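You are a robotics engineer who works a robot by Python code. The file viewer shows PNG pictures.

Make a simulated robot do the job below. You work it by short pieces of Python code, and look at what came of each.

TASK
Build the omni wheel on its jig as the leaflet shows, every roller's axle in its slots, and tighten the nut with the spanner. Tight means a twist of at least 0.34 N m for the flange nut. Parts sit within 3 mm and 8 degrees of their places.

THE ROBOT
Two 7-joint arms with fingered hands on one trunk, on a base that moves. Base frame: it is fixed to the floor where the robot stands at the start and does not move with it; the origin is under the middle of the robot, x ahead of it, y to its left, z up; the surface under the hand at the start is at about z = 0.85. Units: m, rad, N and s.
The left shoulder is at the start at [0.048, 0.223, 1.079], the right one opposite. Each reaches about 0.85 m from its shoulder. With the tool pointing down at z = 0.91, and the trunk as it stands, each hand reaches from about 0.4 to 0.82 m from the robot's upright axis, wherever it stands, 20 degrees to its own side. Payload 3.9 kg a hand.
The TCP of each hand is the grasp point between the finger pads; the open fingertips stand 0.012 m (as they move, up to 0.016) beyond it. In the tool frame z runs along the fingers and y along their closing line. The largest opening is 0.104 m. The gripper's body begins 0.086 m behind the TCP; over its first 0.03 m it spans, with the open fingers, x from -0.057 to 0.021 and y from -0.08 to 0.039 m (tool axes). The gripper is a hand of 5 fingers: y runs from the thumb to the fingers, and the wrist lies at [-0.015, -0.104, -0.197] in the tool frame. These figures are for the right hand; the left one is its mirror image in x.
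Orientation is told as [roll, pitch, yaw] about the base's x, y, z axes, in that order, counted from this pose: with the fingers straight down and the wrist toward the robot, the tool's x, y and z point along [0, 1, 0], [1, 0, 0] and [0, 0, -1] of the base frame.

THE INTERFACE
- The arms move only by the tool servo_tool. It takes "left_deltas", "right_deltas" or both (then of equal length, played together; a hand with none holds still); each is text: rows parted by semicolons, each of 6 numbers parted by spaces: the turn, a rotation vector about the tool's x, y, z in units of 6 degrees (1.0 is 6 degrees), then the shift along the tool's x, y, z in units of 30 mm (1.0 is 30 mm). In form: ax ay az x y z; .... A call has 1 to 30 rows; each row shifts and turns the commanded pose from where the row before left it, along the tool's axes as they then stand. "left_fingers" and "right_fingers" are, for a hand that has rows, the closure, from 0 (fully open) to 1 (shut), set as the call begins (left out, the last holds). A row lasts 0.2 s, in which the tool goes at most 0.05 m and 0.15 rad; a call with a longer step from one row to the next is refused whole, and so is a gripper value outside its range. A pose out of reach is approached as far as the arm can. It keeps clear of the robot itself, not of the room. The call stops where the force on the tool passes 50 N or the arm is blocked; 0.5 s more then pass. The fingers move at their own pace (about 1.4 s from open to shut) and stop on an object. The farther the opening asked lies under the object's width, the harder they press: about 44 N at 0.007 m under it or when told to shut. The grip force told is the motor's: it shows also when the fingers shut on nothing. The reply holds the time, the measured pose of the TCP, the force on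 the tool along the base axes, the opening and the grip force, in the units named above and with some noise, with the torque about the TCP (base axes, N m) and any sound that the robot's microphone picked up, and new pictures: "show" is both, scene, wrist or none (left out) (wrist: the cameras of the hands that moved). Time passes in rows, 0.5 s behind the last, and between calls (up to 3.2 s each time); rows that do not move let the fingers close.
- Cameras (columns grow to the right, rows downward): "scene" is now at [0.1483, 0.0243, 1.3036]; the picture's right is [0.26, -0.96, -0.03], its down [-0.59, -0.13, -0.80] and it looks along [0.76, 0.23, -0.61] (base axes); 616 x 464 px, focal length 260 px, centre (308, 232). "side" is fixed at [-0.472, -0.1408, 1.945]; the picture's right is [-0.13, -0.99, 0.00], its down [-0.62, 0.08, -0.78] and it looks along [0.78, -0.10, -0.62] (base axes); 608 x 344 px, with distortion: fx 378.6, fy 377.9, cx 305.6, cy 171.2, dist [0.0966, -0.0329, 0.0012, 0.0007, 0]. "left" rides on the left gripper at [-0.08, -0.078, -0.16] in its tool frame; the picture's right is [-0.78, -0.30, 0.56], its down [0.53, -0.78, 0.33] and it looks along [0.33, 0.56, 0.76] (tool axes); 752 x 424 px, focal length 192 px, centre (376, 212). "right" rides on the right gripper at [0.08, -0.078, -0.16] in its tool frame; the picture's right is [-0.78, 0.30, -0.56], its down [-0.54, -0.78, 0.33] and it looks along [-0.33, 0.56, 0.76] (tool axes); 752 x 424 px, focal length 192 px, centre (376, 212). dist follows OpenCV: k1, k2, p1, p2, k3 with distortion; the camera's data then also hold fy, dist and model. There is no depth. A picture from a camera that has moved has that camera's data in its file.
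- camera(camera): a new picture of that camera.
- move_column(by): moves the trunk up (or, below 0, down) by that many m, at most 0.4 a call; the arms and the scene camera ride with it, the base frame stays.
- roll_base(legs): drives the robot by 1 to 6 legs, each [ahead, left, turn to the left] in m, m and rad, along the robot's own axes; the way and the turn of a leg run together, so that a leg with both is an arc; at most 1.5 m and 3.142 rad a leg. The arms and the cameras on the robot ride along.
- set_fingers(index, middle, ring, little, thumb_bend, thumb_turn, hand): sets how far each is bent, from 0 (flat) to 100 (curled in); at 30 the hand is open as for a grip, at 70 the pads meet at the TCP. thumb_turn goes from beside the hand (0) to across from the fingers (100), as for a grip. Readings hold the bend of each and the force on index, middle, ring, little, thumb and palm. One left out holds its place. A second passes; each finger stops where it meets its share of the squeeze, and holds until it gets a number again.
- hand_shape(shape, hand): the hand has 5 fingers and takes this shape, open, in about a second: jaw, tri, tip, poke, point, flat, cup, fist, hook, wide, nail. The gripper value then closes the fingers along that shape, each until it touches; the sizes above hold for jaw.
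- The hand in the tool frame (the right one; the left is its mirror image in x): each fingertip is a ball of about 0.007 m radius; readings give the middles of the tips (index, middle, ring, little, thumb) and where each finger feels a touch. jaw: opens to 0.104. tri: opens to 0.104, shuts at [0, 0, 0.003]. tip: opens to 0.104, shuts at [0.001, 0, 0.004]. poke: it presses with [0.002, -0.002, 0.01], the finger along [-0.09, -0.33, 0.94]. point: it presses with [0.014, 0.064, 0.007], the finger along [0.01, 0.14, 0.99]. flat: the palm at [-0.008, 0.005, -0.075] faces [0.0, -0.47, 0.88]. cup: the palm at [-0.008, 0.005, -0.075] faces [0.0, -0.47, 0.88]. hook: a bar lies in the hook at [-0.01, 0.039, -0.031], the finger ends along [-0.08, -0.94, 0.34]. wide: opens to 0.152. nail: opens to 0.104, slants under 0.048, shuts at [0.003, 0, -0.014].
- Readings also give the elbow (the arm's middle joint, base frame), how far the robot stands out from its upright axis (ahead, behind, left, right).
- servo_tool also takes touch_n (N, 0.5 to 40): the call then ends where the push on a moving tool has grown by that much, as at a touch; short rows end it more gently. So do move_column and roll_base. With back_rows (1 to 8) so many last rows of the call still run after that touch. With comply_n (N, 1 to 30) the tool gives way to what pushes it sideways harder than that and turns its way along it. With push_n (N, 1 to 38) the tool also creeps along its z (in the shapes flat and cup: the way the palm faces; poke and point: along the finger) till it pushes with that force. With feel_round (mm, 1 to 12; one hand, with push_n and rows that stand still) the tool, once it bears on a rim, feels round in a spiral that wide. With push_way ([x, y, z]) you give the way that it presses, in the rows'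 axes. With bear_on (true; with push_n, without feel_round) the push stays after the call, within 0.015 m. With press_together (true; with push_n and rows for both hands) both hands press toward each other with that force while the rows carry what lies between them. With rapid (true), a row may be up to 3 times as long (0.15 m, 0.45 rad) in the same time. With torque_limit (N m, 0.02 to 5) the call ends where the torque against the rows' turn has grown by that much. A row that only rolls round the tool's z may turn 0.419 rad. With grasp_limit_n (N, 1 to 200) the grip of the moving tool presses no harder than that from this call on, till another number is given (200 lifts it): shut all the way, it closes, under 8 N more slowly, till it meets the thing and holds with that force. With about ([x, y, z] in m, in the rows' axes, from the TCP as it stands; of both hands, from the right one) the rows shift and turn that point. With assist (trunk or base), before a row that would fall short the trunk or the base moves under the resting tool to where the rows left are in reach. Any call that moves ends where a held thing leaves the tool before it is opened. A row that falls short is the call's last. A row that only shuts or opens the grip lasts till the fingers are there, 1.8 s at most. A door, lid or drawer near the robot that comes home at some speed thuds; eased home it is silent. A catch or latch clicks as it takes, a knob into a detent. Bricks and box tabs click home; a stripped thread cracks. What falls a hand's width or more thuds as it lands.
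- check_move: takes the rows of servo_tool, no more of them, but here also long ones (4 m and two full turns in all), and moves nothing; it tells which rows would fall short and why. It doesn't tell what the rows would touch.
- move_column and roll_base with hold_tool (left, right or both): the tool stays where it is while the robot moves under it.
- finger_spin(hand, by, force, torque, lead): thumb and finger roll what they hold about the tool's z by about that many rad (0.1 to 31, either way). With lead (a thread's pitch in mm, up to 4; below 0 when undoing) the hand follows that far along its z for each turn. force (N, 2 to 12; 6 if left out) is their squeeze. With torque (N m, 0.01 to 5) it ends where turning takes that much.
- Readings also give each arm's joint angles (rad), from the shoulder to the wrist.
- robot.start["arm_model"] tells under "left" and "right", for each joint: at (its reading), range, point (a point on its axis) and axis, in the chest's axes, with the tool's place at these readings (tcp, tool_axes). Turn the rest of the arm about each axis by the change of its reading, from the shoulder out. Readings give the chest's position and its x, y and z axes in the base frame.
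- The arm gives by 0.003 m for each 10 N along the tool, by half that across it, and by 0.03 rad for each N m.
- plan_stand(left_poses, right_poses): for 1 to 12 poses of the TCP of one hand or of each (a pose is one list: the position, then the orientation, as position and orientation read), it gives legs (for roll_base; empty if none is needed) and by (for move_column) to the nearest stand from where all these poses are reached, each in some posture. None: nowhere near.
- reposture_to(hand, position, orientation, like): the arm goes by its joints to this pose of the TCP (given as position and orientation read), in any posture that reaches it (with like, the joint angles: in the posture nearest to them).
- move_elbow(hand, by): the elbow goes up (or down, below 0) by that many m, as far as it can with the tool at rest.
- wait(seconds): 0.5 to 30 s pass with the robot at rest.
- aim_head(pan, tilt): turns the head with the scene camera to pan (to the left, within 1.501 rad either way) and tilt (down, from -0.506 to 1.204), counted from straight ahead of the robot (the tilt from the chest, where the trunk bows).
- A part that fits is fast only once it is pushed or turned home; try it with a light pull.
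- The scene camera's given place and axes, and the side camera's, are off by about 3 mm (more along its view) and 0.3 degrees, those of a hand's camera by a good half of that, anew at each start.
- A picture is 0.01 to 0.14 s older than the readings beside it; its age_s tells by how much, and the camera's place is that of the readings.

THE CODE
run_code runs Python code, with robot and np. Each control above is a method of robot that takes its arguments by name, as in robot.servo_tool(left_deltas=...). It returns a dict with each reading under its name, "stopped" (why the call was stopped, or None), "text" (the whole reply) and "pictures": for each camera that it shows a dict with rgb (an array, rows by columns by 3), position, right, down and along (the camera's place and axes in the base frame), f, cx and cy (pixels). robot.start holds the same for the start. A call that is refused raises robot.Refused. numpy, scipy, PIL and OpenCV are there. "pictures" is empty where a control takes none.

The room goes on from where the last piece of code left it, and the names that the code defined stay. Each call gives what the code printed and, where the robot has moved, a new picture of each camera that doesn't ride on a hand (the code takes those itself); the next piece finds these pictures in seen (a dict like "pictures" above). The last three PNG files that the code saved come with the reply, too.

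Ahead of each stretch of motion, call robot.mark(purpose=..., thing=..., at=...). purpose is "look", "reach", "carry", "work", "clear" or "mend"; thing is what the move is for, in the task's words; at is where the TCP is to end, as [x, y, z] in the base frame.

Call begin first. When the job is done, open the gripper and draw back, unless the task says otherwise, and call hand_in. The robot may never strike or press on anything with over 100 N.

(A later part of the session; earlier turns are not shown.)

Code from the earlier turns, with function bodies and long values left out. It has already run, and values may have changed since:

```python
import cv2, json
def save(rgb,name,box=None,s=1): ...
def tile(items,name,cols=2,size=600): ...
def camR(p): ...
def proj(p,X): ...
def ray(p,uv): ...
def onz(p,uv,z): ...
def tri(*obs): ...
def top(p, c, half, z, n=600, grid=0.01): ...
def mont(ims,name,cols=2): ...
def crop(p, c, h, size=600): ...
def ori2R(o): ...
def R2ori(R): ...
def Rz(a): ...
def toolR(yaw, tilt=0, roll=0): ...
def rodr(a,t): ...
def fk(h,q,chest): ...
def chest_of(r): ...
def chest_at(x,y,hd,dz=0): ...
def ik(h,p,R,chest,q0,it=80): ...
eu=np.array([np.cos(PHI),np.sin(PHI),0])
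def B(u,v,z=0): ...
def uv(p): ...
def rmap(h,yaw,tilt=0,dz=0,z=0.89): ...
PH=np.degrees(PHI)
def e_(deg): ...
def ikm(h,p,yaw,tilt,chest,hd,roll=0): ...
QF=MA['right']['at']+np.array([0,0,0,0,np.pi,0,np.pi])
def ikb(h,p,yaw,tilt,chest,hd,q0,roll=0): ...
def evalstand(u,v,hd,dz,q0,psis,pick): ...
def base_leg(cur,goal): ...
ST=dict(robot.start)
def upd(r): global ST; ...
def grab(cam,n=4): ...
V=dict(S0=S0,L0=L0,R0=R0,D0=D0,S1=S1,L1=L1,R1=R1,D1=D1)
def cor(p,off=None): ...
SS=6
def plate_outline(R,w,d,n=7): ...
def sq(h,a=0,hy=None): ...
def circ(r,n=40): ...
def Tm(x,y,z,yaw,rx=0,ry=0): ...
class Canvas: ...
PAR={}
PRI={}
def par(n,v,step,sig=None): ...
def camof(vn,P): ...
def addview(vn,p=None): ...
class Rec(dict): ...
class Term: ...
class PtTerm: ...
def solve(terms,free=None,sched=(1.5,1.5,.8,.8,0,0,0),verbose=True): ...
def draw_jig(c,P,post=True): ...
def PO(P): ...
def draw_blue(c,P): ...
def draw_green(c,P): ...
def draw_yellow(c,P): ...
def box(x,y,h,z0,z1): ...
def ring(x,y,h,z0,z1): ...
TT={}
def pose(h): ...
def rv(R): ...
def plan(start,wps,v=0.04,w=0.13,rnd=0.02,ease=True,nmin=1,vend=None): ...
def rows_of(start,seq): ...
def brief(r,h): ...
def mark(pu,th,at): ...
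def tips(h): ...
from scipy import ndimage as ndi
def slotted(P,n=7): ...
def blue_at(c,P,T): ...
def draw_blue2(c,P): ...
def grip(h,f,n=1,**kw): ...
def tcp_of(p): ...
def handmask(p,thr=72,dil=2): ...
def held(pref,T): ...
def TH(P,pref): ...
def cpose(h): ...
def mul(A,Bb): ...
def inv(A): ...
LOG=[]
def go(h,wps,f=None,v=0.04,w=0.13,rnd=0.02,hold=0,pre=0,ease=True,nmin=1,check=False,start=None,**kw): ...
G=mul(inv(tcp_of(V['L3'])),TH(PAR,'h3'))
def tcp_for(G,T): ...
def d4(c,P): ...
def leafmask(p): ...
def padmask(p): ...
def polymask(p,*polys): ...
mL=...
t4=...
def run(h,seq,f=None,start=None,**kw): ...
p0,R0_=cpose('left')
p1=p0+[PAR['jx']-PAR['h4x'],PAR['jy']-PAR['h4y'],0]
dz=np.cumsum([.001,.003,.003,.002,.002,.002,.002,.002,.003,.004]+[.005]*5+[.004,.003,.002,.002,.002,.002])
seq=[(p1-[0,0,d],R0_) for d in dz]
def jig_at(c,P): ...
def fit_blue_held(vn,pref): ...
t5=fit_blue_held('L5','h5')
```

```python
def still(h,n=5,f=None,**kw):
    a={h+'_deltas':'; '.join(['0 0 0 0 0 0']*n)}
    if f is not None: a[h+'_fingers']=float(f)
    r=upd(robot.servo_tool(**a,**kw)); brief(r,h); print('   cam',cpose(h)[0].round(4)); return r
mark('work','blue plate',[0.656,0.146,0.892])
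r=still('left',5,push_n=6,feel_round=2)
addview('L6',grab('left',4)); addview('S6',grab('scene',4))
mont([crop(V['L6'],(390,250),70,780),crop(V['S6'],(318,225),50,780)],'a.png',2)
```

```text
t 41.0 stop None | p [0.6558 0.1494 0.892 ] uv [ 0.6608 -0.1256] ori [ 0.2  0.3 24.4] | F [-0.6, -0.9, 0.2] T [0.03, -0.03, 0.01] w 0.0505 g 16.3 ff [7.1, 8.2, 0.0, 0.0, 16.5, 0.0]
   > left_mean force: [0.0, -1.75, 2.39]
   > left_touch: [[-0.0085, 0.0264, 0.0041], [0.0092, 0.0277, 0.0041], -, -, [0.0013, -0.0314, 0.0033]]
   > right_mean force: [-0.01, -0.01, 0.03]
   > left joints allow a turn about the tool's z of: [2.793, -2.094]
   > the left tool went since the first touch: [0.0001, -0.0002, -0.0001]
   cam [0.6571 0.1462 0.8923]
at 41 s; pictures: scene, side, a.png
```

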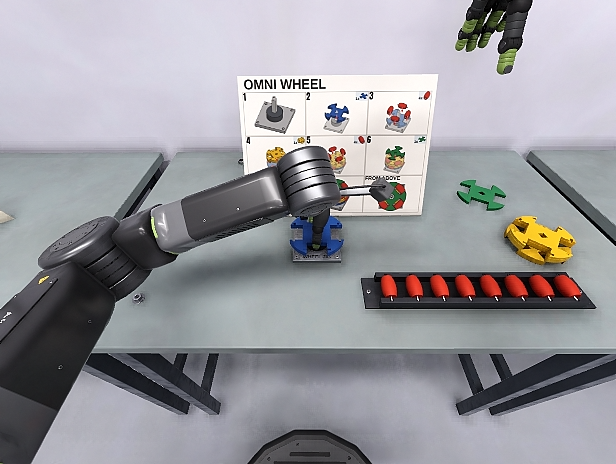

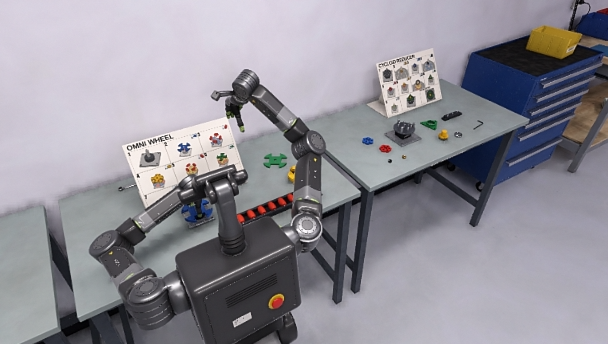

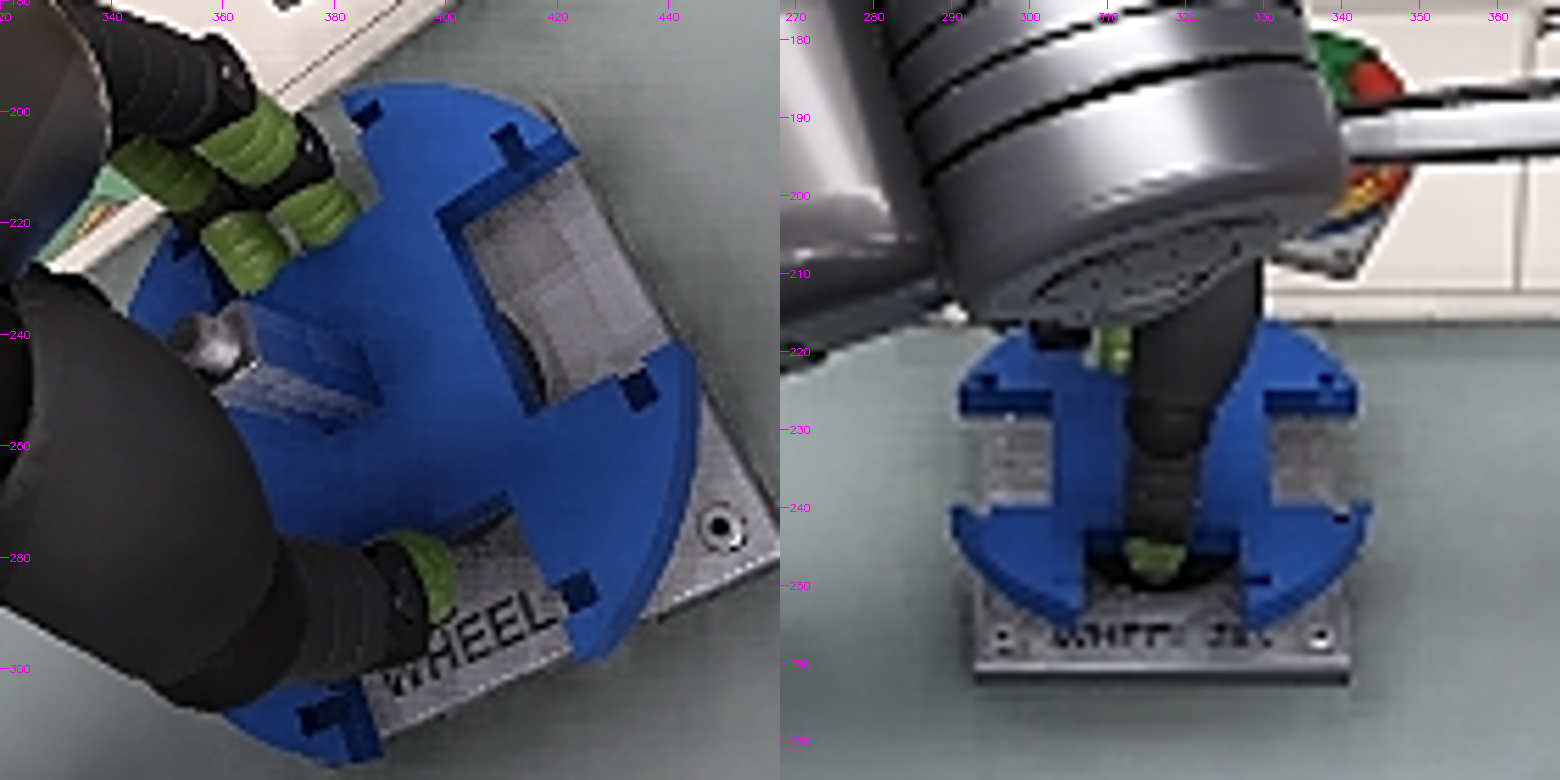

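```python
t6=fit_blue_held('L6','h6')
p0,R0_=pose('left')
pn=B(0.526,0.208,1.0)
mark('clear','blue plate',pn)
r=grip('left',0.27)
r=go('left',[(p0+[0,0,0.085],R0_),(pn,toolR(PH+10))],start=pose('left'),rnd=0.03)
addview('L7',grab('left',4)); addview('S7',grab('scene',6)); addview('R7',grab('right',4))
mont([crop(V['S7'],(318,235),45,780),crop(V['R7'],(165,250),70,780)],'a.png',2)
save(V['L7']['rgb'],'l.png',s=2)
```

```text
h6a 0.4238(7.2); h6r 0.0071(19.1); h6s 0.0035(13.9); h6x 0.6559(0.4); h6y 0.1462(0.5); h6z 0.8789(0.9)
cam shift mm [-1.1  0.4  0.6]
hole-jig mm -0.05825912774870545 0.012902427910771452 deg -0.083832999318323
t 42.8 stop None | p [0.6557 0.1495 0.892 ] uv [ 0.6607 -0.1255] ori [ 0.1  0.3 24.4] | F [0.2, -0.3, -0.5] T [0.03, -0.01, -0.04] w 0.0763 g 0.0 ff [0.0, 0.1, 0.0, 0.2, 0.0, 0.0]
   > left_mean force: [-0.04, -0.37, -0.11]
   > right_mean force: [0.01, -0.15, -0.13]
   > left joints allow a turn about the tool's z of: [2.793, -2.094]
   tips [[-0.0087, 0.0444, 0.0042], [0.008, 0.0445, 0.0039], [0.0002, -0.0465, 0.0027]]
t 46.5 stop None | p [0.3987 0.3998 1.0008] uv [0.5254 0.2067] ori [-0.2  0.2 33.2] | F [0.2, -0.1, -0.3] T [-0.02, -0.02, 0.01] w 0.0763 g 0.0 ff [0.0, 0.0, 0.0, 0.1, 0.0, 0.1]
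   > left joints allow a turn about the tool's z of: [3.84, -2.094]
   cam [0.3987 0.3962 1.0025] err mm [-0.1 -5.   2.5] deg [-0.31  0.1  -0.36] | read err [-0.  -1.4  0.8] cam-read [-0.  -3.6  1.7] q [1.698, 1.408, -1.044, 2.346, 1.365, -1.628, 1.037]
at 47 s; pictures: scene, side, a.png, l.png
```

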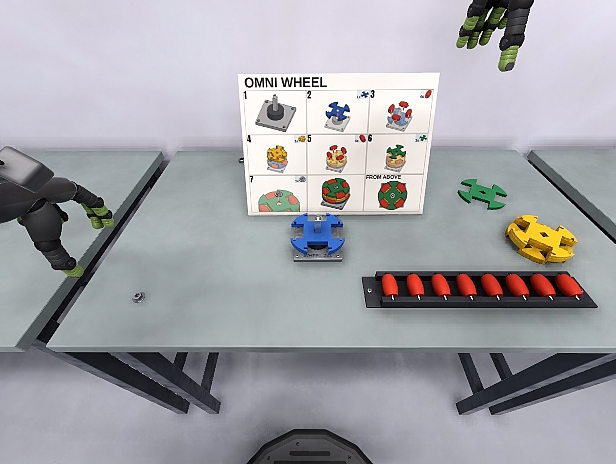

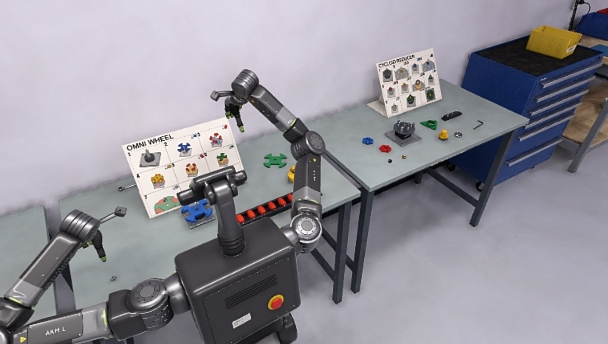

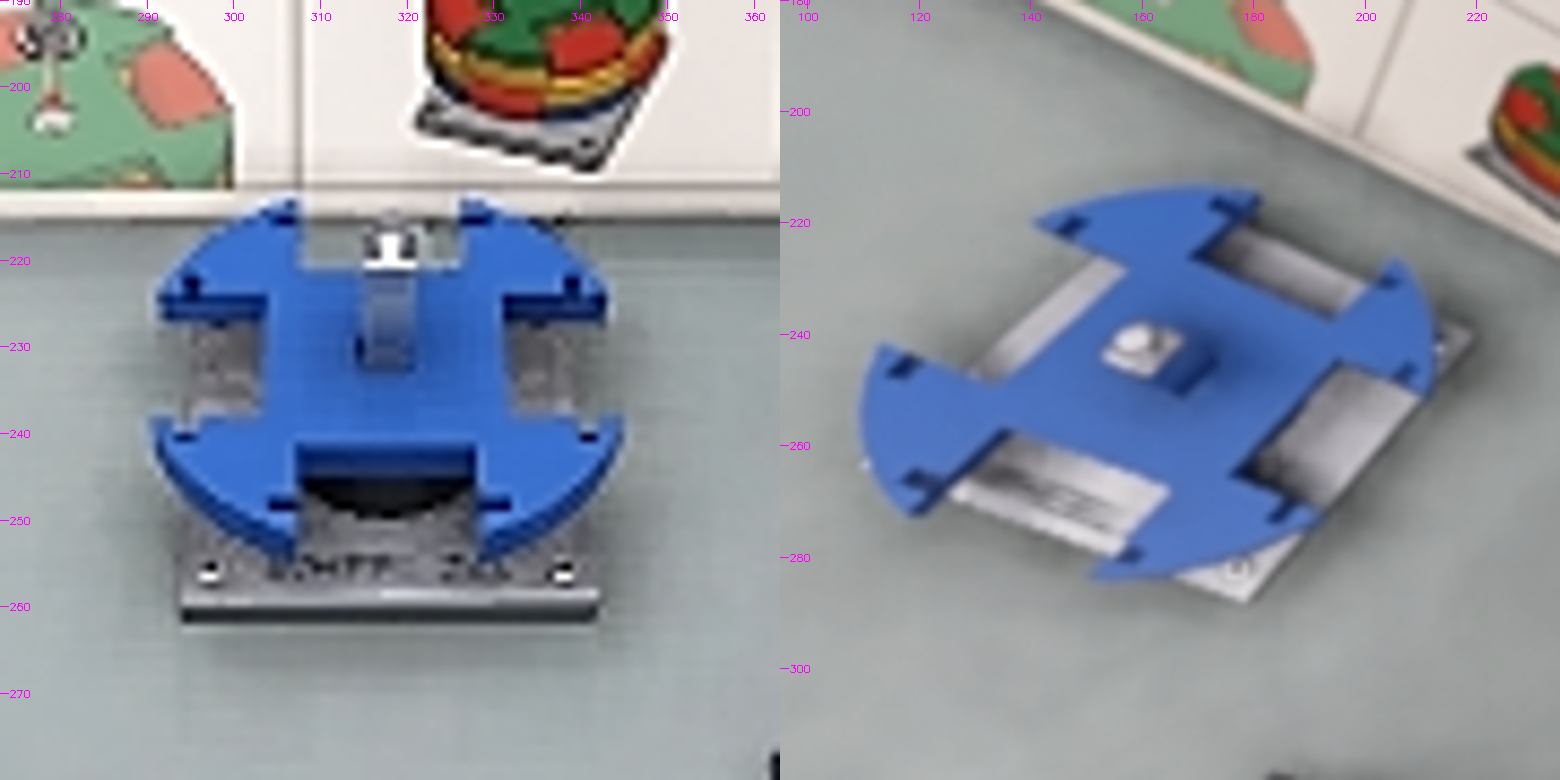

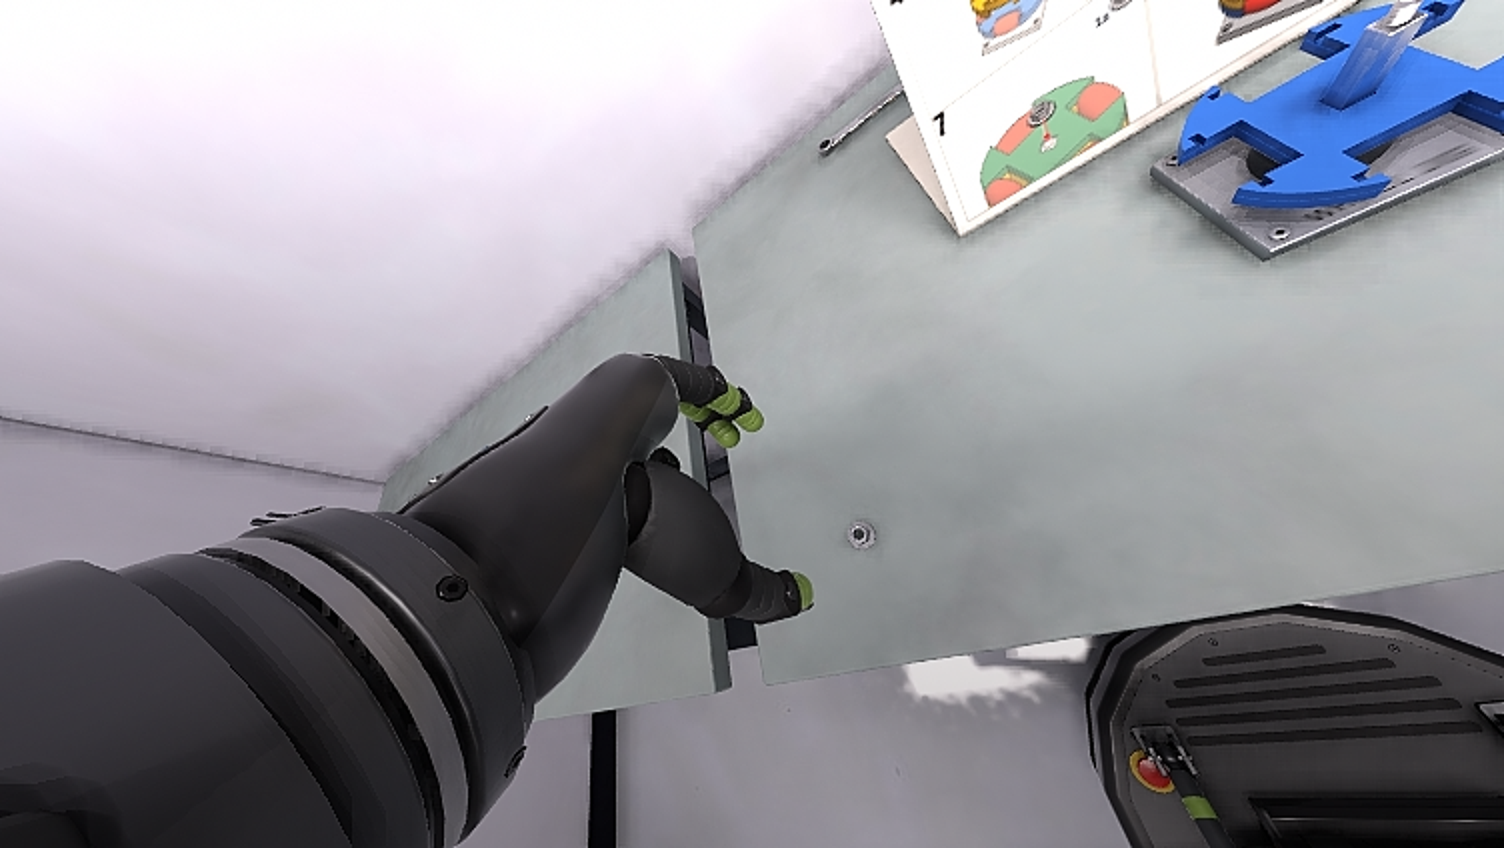

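```python
for k in('L0','L1','L2','R0','R1','L7','R7'):
    for i in range(3): PRI['%s_j%d'%(k,i)]=(0,.001)
par('r0',.0135,3e-4,.003);par('r1',.009,3e-4,.003);par('hl',.02,3e-4,.003)
par('kx',.604,3e-4);par('ky',-.021,3e-4);par('kz',.868,3e-4);par('ka',np.radians(24.3),2e-3);par('kp',.05,1e-4);par('kt',.002,3e-4,.001)
def barrel(P,n=7,m=20):
    s=np.linspace(-1,1,n); rr=P['r0']-(P['r0']-P['r1'])*s**2; t=np.arange(m)*2*np.pi/m
    return np.stack([np.repeat(s*P['hl'],m),np.outer(rr,np.cos(t)).ravel(),np.outer(rr,np.sin(t)).ravel()],1)
def cyl(x0,x1,r,m=10):
    t=np.arange(m)*2*np.pi/m; return np.array([(x,r*np.cos(a),r*np.sin(a)) for x in(x0,x1) for a in t])
def W(T,X): return X@T[1].T+T[0]
def rackT(P,k): 
    a=P['ka']; return Tm(P['kx']+k*P['kp']*np.sin(a),P['ky']-k*P['kp']*np.cos(a),P['kz'],a)
def roller_at(c,P,T,l=1,le=2,la=None):
    b=barrel(P); sg=np.sign(((c.p-T[0])@T[1])[0]); vis=abs(((c.p-T[0])@T[1])[0])>P['hl']
    if la: c.hull(W(T,cyl(-.027,.027,.0015)),la)
    c.hull(W(T,b),l)
    if vis:
        c.hull(W(T,b[-20:] if sg>0 else b[:20]),le)
        if la: c.hull(W(T,cyl(sg*P['hl'],sg*.027,.0015)),la)
def rackdraw(ks):
    def d(c,P):
        for k in ks: roller_at(c,P,rackT(P,k))
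        T=rackT(P,3.5); x=((c.p-T[0])@T[1])[0]
        if abs(x)>.022: c.prism((T[0]+T[1]@[np.sign(x)*.0255,0,0],T[1]),sq(.004,0,.2),-.018,P['kt'],0,0)
    return d
def rackterm(vn,ks,**kw):
    pts=np.vstack([W(rackT(PAR,k),barrel(PAR,3,6)) for k in ks]); return Term(vn,rackdraw(ks),pts,ycw=[[1,-.7,-.3]],**kw)
RT={}
for vn in('S0','S1','S7','R0','R1','L0'):
    for ks in((0,1,2),(3,4,5),(6,7)):
        if vn=='L0' and ks[0]==6: continue
        RT[vn+str(ks[0])]=rackterm(vn,ks)
solve(list(RT.values()),free=lambda n:n in('kx','ky','kz','ka','kp'),sched=(2,2,1,1))
solve(list(RT.values())+list(TT.values()),sched=(.7,0,0),verbose=lambda n:n[0] in 'krj' or n in('hl','zt'))
mont([t.show() for t in RT.values()][:16],'a.png',4)
```

```text
ka 0.4239(0.5); kp 0.0466(0.0); kx 0.6002(0.1); ky -0.0214(0.1); kz 0.8690(0.1)
hl 0.0204(0.1); ja 0.4273(2.8); jb 0.0286(0.4); jh 0.0502(0.1); jr 0.0260(0.1); jt 0.0085(0.3); jx 0.6559(0.2); jy 0.1462(0.2); ka 0.4237(0.6); kp 0.0463(0.0); kt 0.0025(0.3); kx 0.5995(0.2); ky -0.0215(0.2); kz 0.8694(0.2); r0 0.0128(0.1); r1 0.0089(0.1); rho 0.0470(0.3); right0 -0.0000(0.7); right1 0.0003(0.7); right2 -0.0004(0.7); right3 -0.0005(0.7); right4 -0.0010(0.7); right5 0.0054(0.7); zt 0.8480(0.2)
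at 47 s; pictures: a.png
```

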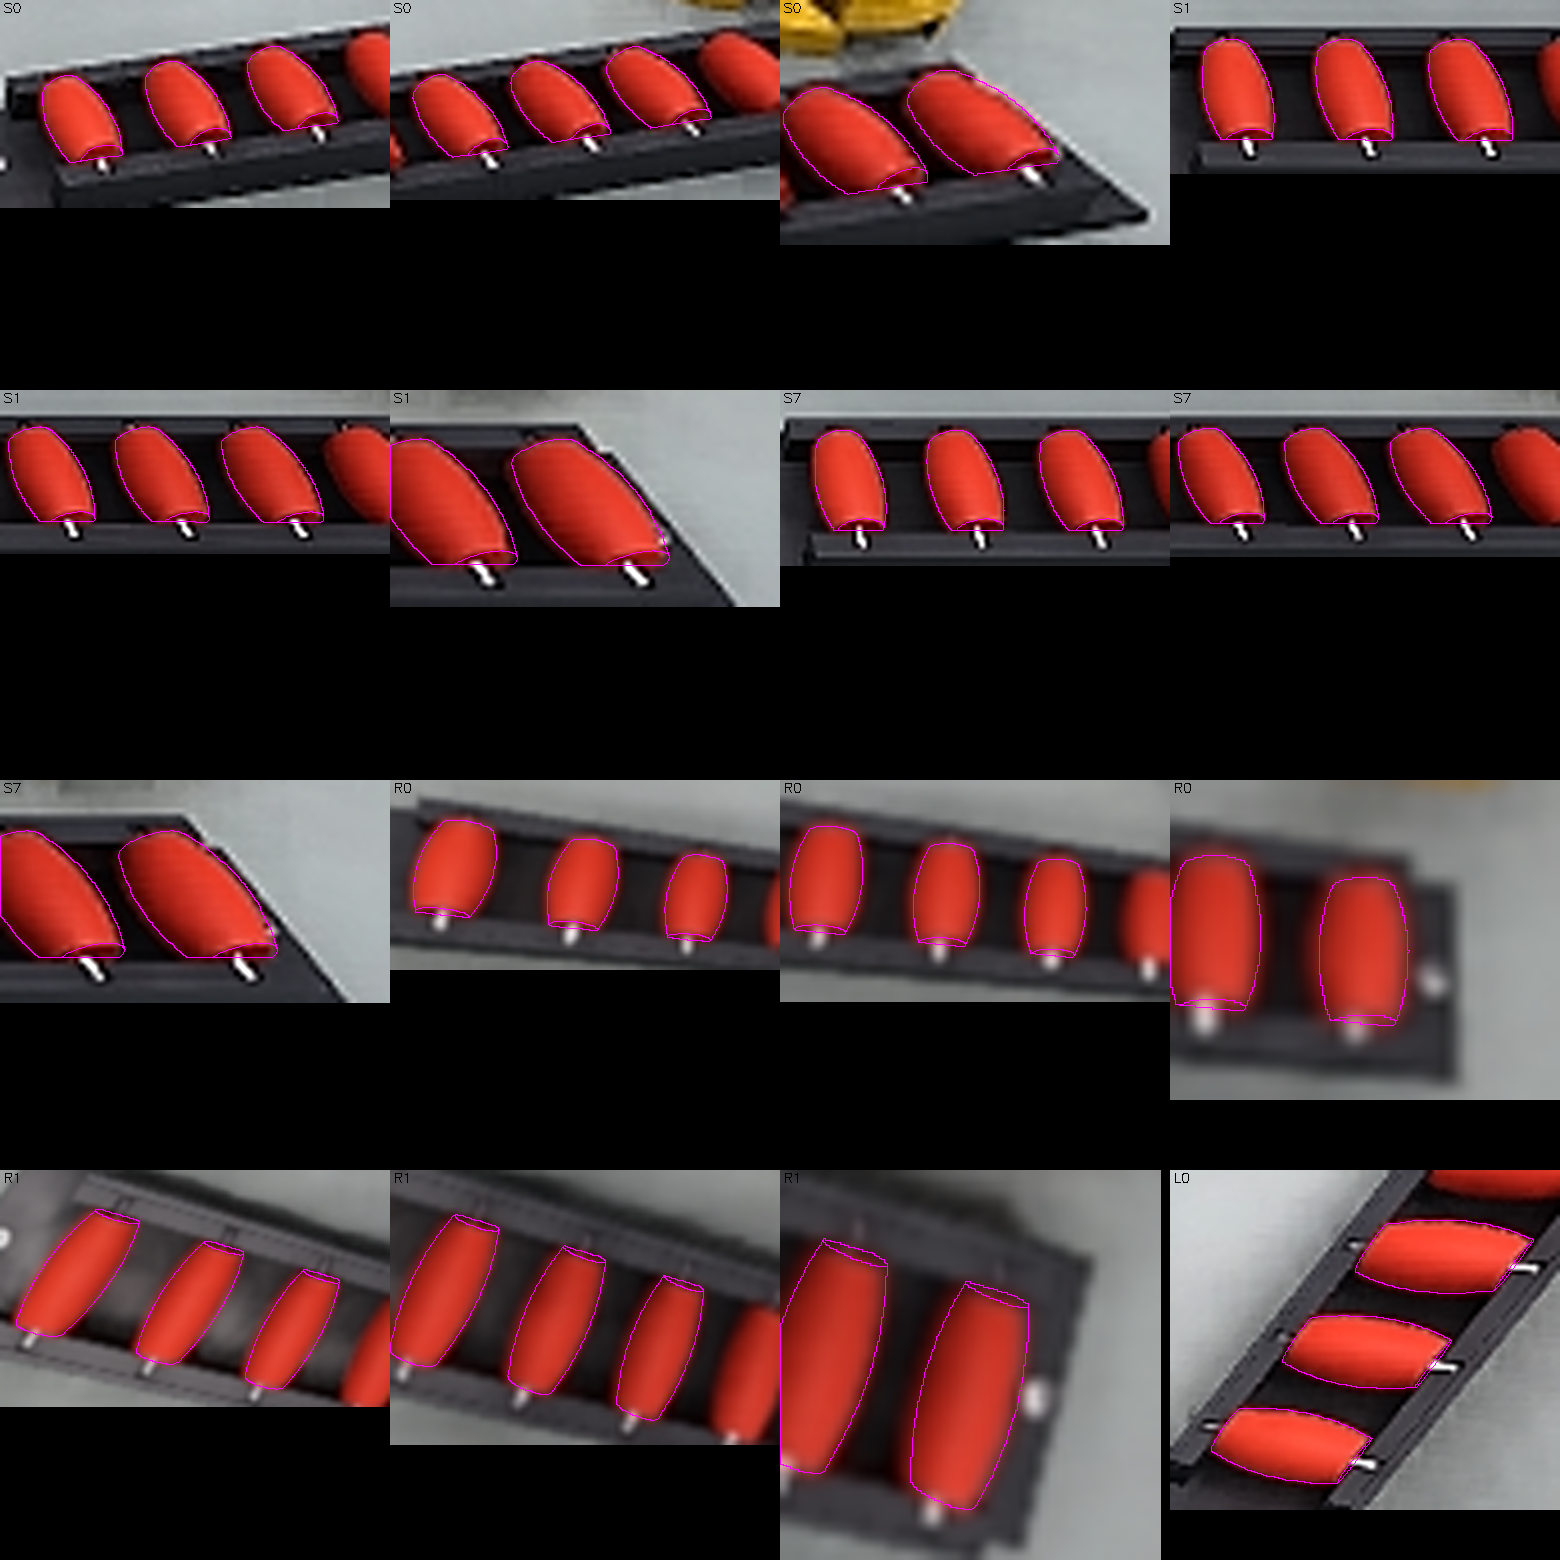

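```python
CH=chest_of(ST); JA=np.degrees(PAR['ja'])
def leafdist(X):
    X=np.atleast_2d(X); a=np.array([0.6668,0.333,0.849]); b=np.array([0.8476,-0.0508,0.849]); c=np.array([0.8009,0.3938,1.116])
    e1=(b-a)/np.linalg.norm(b-a); e2=(c-a)-e1*((c-a)@e1); h=np.linalg.norm(e2); e2/=h
    s=np.clip((X-a)@e1,0,np.linalg.norm(b-a)); t=np.clip((X-a)@e2,0,h)
    return np.linalg.norm(X-(a+s[:,None]*e1+t[:,None]*e2),axis=1)
HANDPTS=np.array([[0,0,0],[0,.06,0],[0,-.06,0],[-.04,.05,-.02],[0,.05,-.05],[0,.03,-.09],[-.05,.03,-.09],[.08,-.078,-.16],[-.015,-.104,-.197]])
p1=rackT(PAR,0)[0]+[0,0,0.08]; Rp=toolR(np.degrees(PAR['ka'])+90)
m_,q1=ikb('right',p1,JA+90,0,CH,JA,QF); print(m_,q1.round(2))
q0=np.array(ST['right_joint angles'])
for s in np.linspace(0,1,11):
    p,R,pts,_=fk('right',q0+(q1-q0)*s,CH); X=W((p,R),HANDPTS); print(round(s,1),uv(p),p[2].round(3),'wrist',uv(pts[5]),pts[5][2].round(2),'leaf',leafdist(X).min().round(3),'umax',(X@eu).max().round(2))
JC=np.array([PAR['jx'],PAR['jy'],0])
for psi in(0,90,45,-45):
    for sg in(1,-1):
        m_,q=ikb('right',JC-sg*.047*e_(JA+psi)+[0,0,.895 if psi%90==0 else .924],JA+psi,sg*15,CH,JA,q1); print(psi,sg,round(m_,2),q.round(2))
for n,p,ys in(('yellow',(PAR['yx'],PAR['yy'],.875),(-17,73)),('green',(PAR['gx'],PAR['gy'],.86),(37.5,-52.5,-7.5)),('jig',JC+[0,0,.95],(JA+45,JA-45,JA)),('r7',rackT(PAR,7)[0],(JA+90,))):
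    for y in ys: m_,q=ikb('right',np.array(p),y,0,CH,JA,q1); print(n,y,round(m_,2),q.round(2))
```

```text
0.5197446868604856 [ 1.44  0.94 -0.99  1.99  1.91 -1.41 -0.53]
0.0 [ 0.7073 -0.346 ] 1.195 wrist [ 0.6028 -0.3621] 1.39 leaf 0.157 umax 0.77
0.1 [ 0.6913 -0.2414] 1.199 wrist [ 0.6067 -0.363 ] 1.37 leaf 0.171 umax 0.75
0.2 [ 0.6469 -0.1654] 1.244 wrist [ 0.6087 -0.3638] 1.34 leaf 0.218 umax 0.71
0.3 [ 0.6125 -0.1406] 1.318 wrist [ 0.6087 -0.3644] 1.31 leaf 0.269 umax 0.68
0.4 [ 0.6197 -0.1641] 1.387 wrist [ 0.6068 -0.3648] 1.29 leaf 0.305 umax 0.67
0.5 [ 0.6727 -0.2114] 1.41 wrist [ 0.603 -0.365] 1.26 leaf 0.278 umax 0.7
0.6 [ 0.7437 -0.2525] 1.365 wrist [ 0.5974 -0.365 ] 1.24 leaf 0.226 umax 0.76
0.7 [ 0.7873 -0.2686] 1.257 wrist [ 0.5899 -0.365 ] 1.21 leaf 0.171 umax 0.79
0.8 [ 0.7669 -0.2614] 1.122 wrist [ 0.5807 -0.3647] 1.19 leaf 0.118 umax 0.77
0.9 [ 0.6754 -0.2505] 1.007 wrist [ 0.5698 -0.3644] 1.17 leaf 0.143 umax 0.7
1.0 [ 0.5408 -0.2597] 0.949 wrist [ 0.5572 -0.364 ] 1.15 leaf 0.208 umax 0.59
0 1 0.28 [ 1.62  0.41 -1.54  2.16  0.6  -1.73  1.65]
0 -1 0.53 [ 1.75  0.28 -1.51  1.4   1.25 -1.48  1.12]
90 1 0.77 [ 1.32  0.62 -1.01  1.5   1.89 -1.23 -0.86]
90 -1 0.59 [ 1.65  0.21 -1.36  1.28  1.65 -1.41 -0.51]
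45 1 0.41 [ 1.42  0.79 -1.18  2.1   1.05 -1.02  0.54]
45 -1 0.62 [ 1.74  0.24 -1.4   1.32  1.45 -1.38  0.29]
-45 1 0.2 [ 2.15 -0.12 -1.97  1.62  1.4  -1.8   2.39]
-45 -1 0.34 [ 1.94  0.27 -1.7   1.42  1.44 -1.67  1.9 ]
yellow -17 0.62 [ 1.3   1.3  -1.09  1.73  0.9  -1.39  1.13]
yellow 73 0.64 [ 1.25  1.21 -0.88  1.15  1.86 -1.37 -1.  ]
green 37.5 0.64 [ 1.48  0.74 -0.99  0.68  1.38 -1.1  -0.42]
green -52.5 0.49 [ 1.58  0.45 -1.2   0.53  0.61 -1.51  1.38]
green -7.5 0.81 [ 1.49  0.76 -1.16  0.96  0.86 -1.2   0.76]
jig 69.48458992570221 0.76 [ 1.67  0.53 -1.29  1.76  1.31 -1.25  0.45]
jig -20.515410074297797 0.28 [ 2.11  0.12 -1.84  1.56  1.44 -1.73  2.14]
jig 24.484589925702203 0.48 [ 1.88  0.39 -1.54  1.81  1.11 -1.53  1.42]
r7 114.48458992570221 0.35 [ 1.16  1.4  -0.94  1.38  2.12 -1.66 -1.57]
at 47 s; pictures: none, as the robot has not moved
```

```python
mark('reach','roller',rackT(PAR,0)[0]+[0,0,.008])
r=upd(robot.hand_shape(shape='tri',hand='right'))
try:
    r=upd(robot.reposture_to(hand='right',position=[float(x) for x in p1],orientation=[float(x) for x in R2ori(Rp)],like=[float(x) for x in q1])); brief(r,'right'); print(ST['right_joint angles'],tips('right'))
    addview('R8',grab('right',4)); save(V['R8']['rgb'],'r.png',s=2)
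except robot.Refused as e: print('refused',e)
```

```text
t 53.7 stop None | p [ 0.6008 -0.0215  0.9494] uv [ 0.5419 -0.2602] ori [1.000e-01 0.000e+00 1.143e+02] | F [-0.7, 0.1, 0.2] T [-0.01, 0.02, 0.01] w 0.1022 g 0.0 ff [0.0, 0.0, 0.0, 0.1, 0.0, 0.0]
[1.417, 0.937, -0.97, 1.998, 1.895, -1.414, -0.518] [[ 0.0073  0.0576  0.0025]
 [-0.0091  0.0592  0.0042]
 [-0.0248 -0.0076 -0.0554]
 [-0.0357 -0.0089 -0.0621]
 [ 0.     -0.0606  0.0022]]
at 54 s; pictures: scene, side, r.png
```

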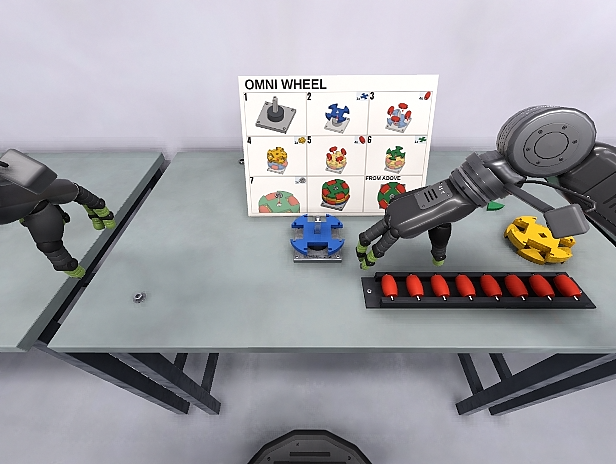

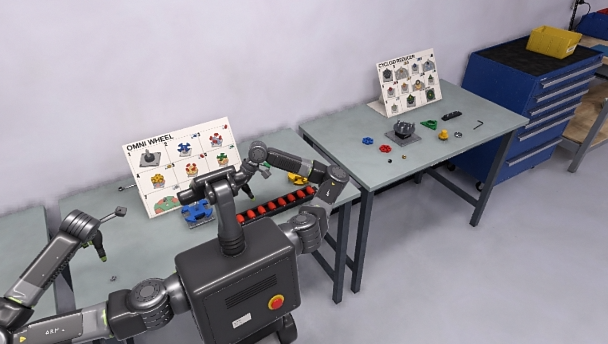

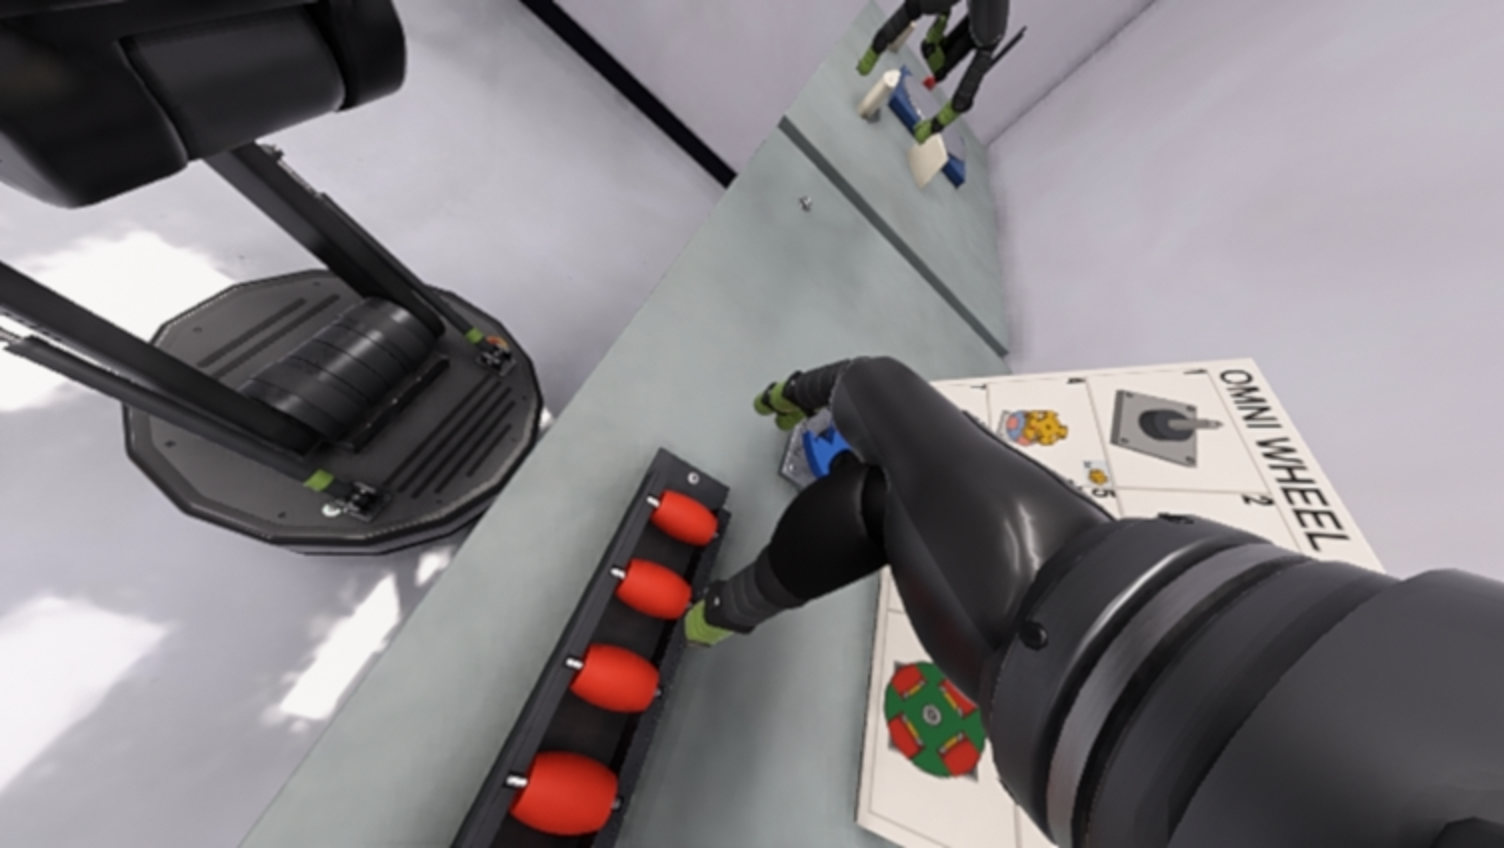

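```python
def loose(vn,s=.0015):
    for i in range(3): PRI['%s_j%d'%(vn,i)]=(0,s)
def shift(vn): return np.array([PAR['%s_j%d'%(vn,i)] for i in range(3)])@camR(V[vn])
def vpose(vn): p,R=tcp_of(V[vn]); return p+shift(vn),R
loose('R8')
ts=[rackterm('R8',(0,1),occl=handmask(V['R8'],thr=0)),rackterm('R8',(2,3))]
solve(ts,free=lambda n:n.startswith('R8_j'),sched=(1,.5,0))
print('shift',shift('R8')*1e3,'vpose',vpose('R8')[0],'read',pose('right')[0],np.degrees(R2ori(vpose('R8')[1])))
st=vpose('R8')
r=go('right',[(rackT(PAR,0)[0]+[0,0,.03],Rp)],start=st,f=0.68,v=0.015,hold=1); print(tips('right'))
addview('R9',grab('right',4)); addview('S9',grab('scene',4)); loose('R9')
ts=[rackterm('R9',(0,1),occl=handmask(V['R9'],thr=0)),rackterm('R9',(2,))]
solve(ts,free=lambda n:n.startswith('R9_j'),sched=(1,.5,0))
print('shift',shift('R9')*1e3,'vpose',vpose('R9')[0],'read',pose('right')[0],np.degrees(R2ori(vpose('R9')[1])))
mont([crop(V['R9'],(360,260),70,780),crop(V['S9'],(400,270),45,780),ts[0].show(600),ts[1].show(600)],'a.png',2)
```

```text
shift [-0.79213522 -2.60641409 -1.57959804] vpose [ 0.60070824 -0.02361297  0.9491626 ] read [ 0.6008 -0.0215  0.9494] [ 1.53291627e-01 -3.09878794e-03  1.14075124e+02]
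t 55.4 stop None | p [ 0.5967 -0.0203  0.9013] uv [ 0.5387 -0.2575] ori [1.000e-01 0.000e+00 1.143e+02] | F [1.3, 0.0, 0.2] T [-0.02, -0.02, 0.04] w 0.0335 g 0.0 ff [0.0, 0.0, 0.1, 0.0, 0.0, 0.1]
   > right joints allow a turn about the tool's z of: [3.665, -2.793]
   cam [ 0.5995 -0.0192  0.9032] err mm [-0.1  2.4  3.9] deg [-0.08  0.08 -0.2 ] | read err [-2.9 -0.9  1.7] cam-read [2.8 1.1 1.9] q [1.309, 0.955, -1.004, 2.025, 1.815, -1.333, -0.567]
[[ 0.0093  0.0218  0.0026]
 [-0.0095  0.0213  0.0031]
 [-0.025  -0.0076 -0.0556]
 [-0.0369 -0.0078 -0.0621]
 [ 0.001  -0.0225  0.0014]]

shift [ 0.09014761 -2.62607835 -2.62579705] vpose [ 0.59955224 -0.02179127  0.90062111] read [ 0.5967 -0.0203  0.9013] [1.06538664e-01 4.22331446e-02 1.14079660e+02]
at 55 s; pictures: scene, side, a.png
```

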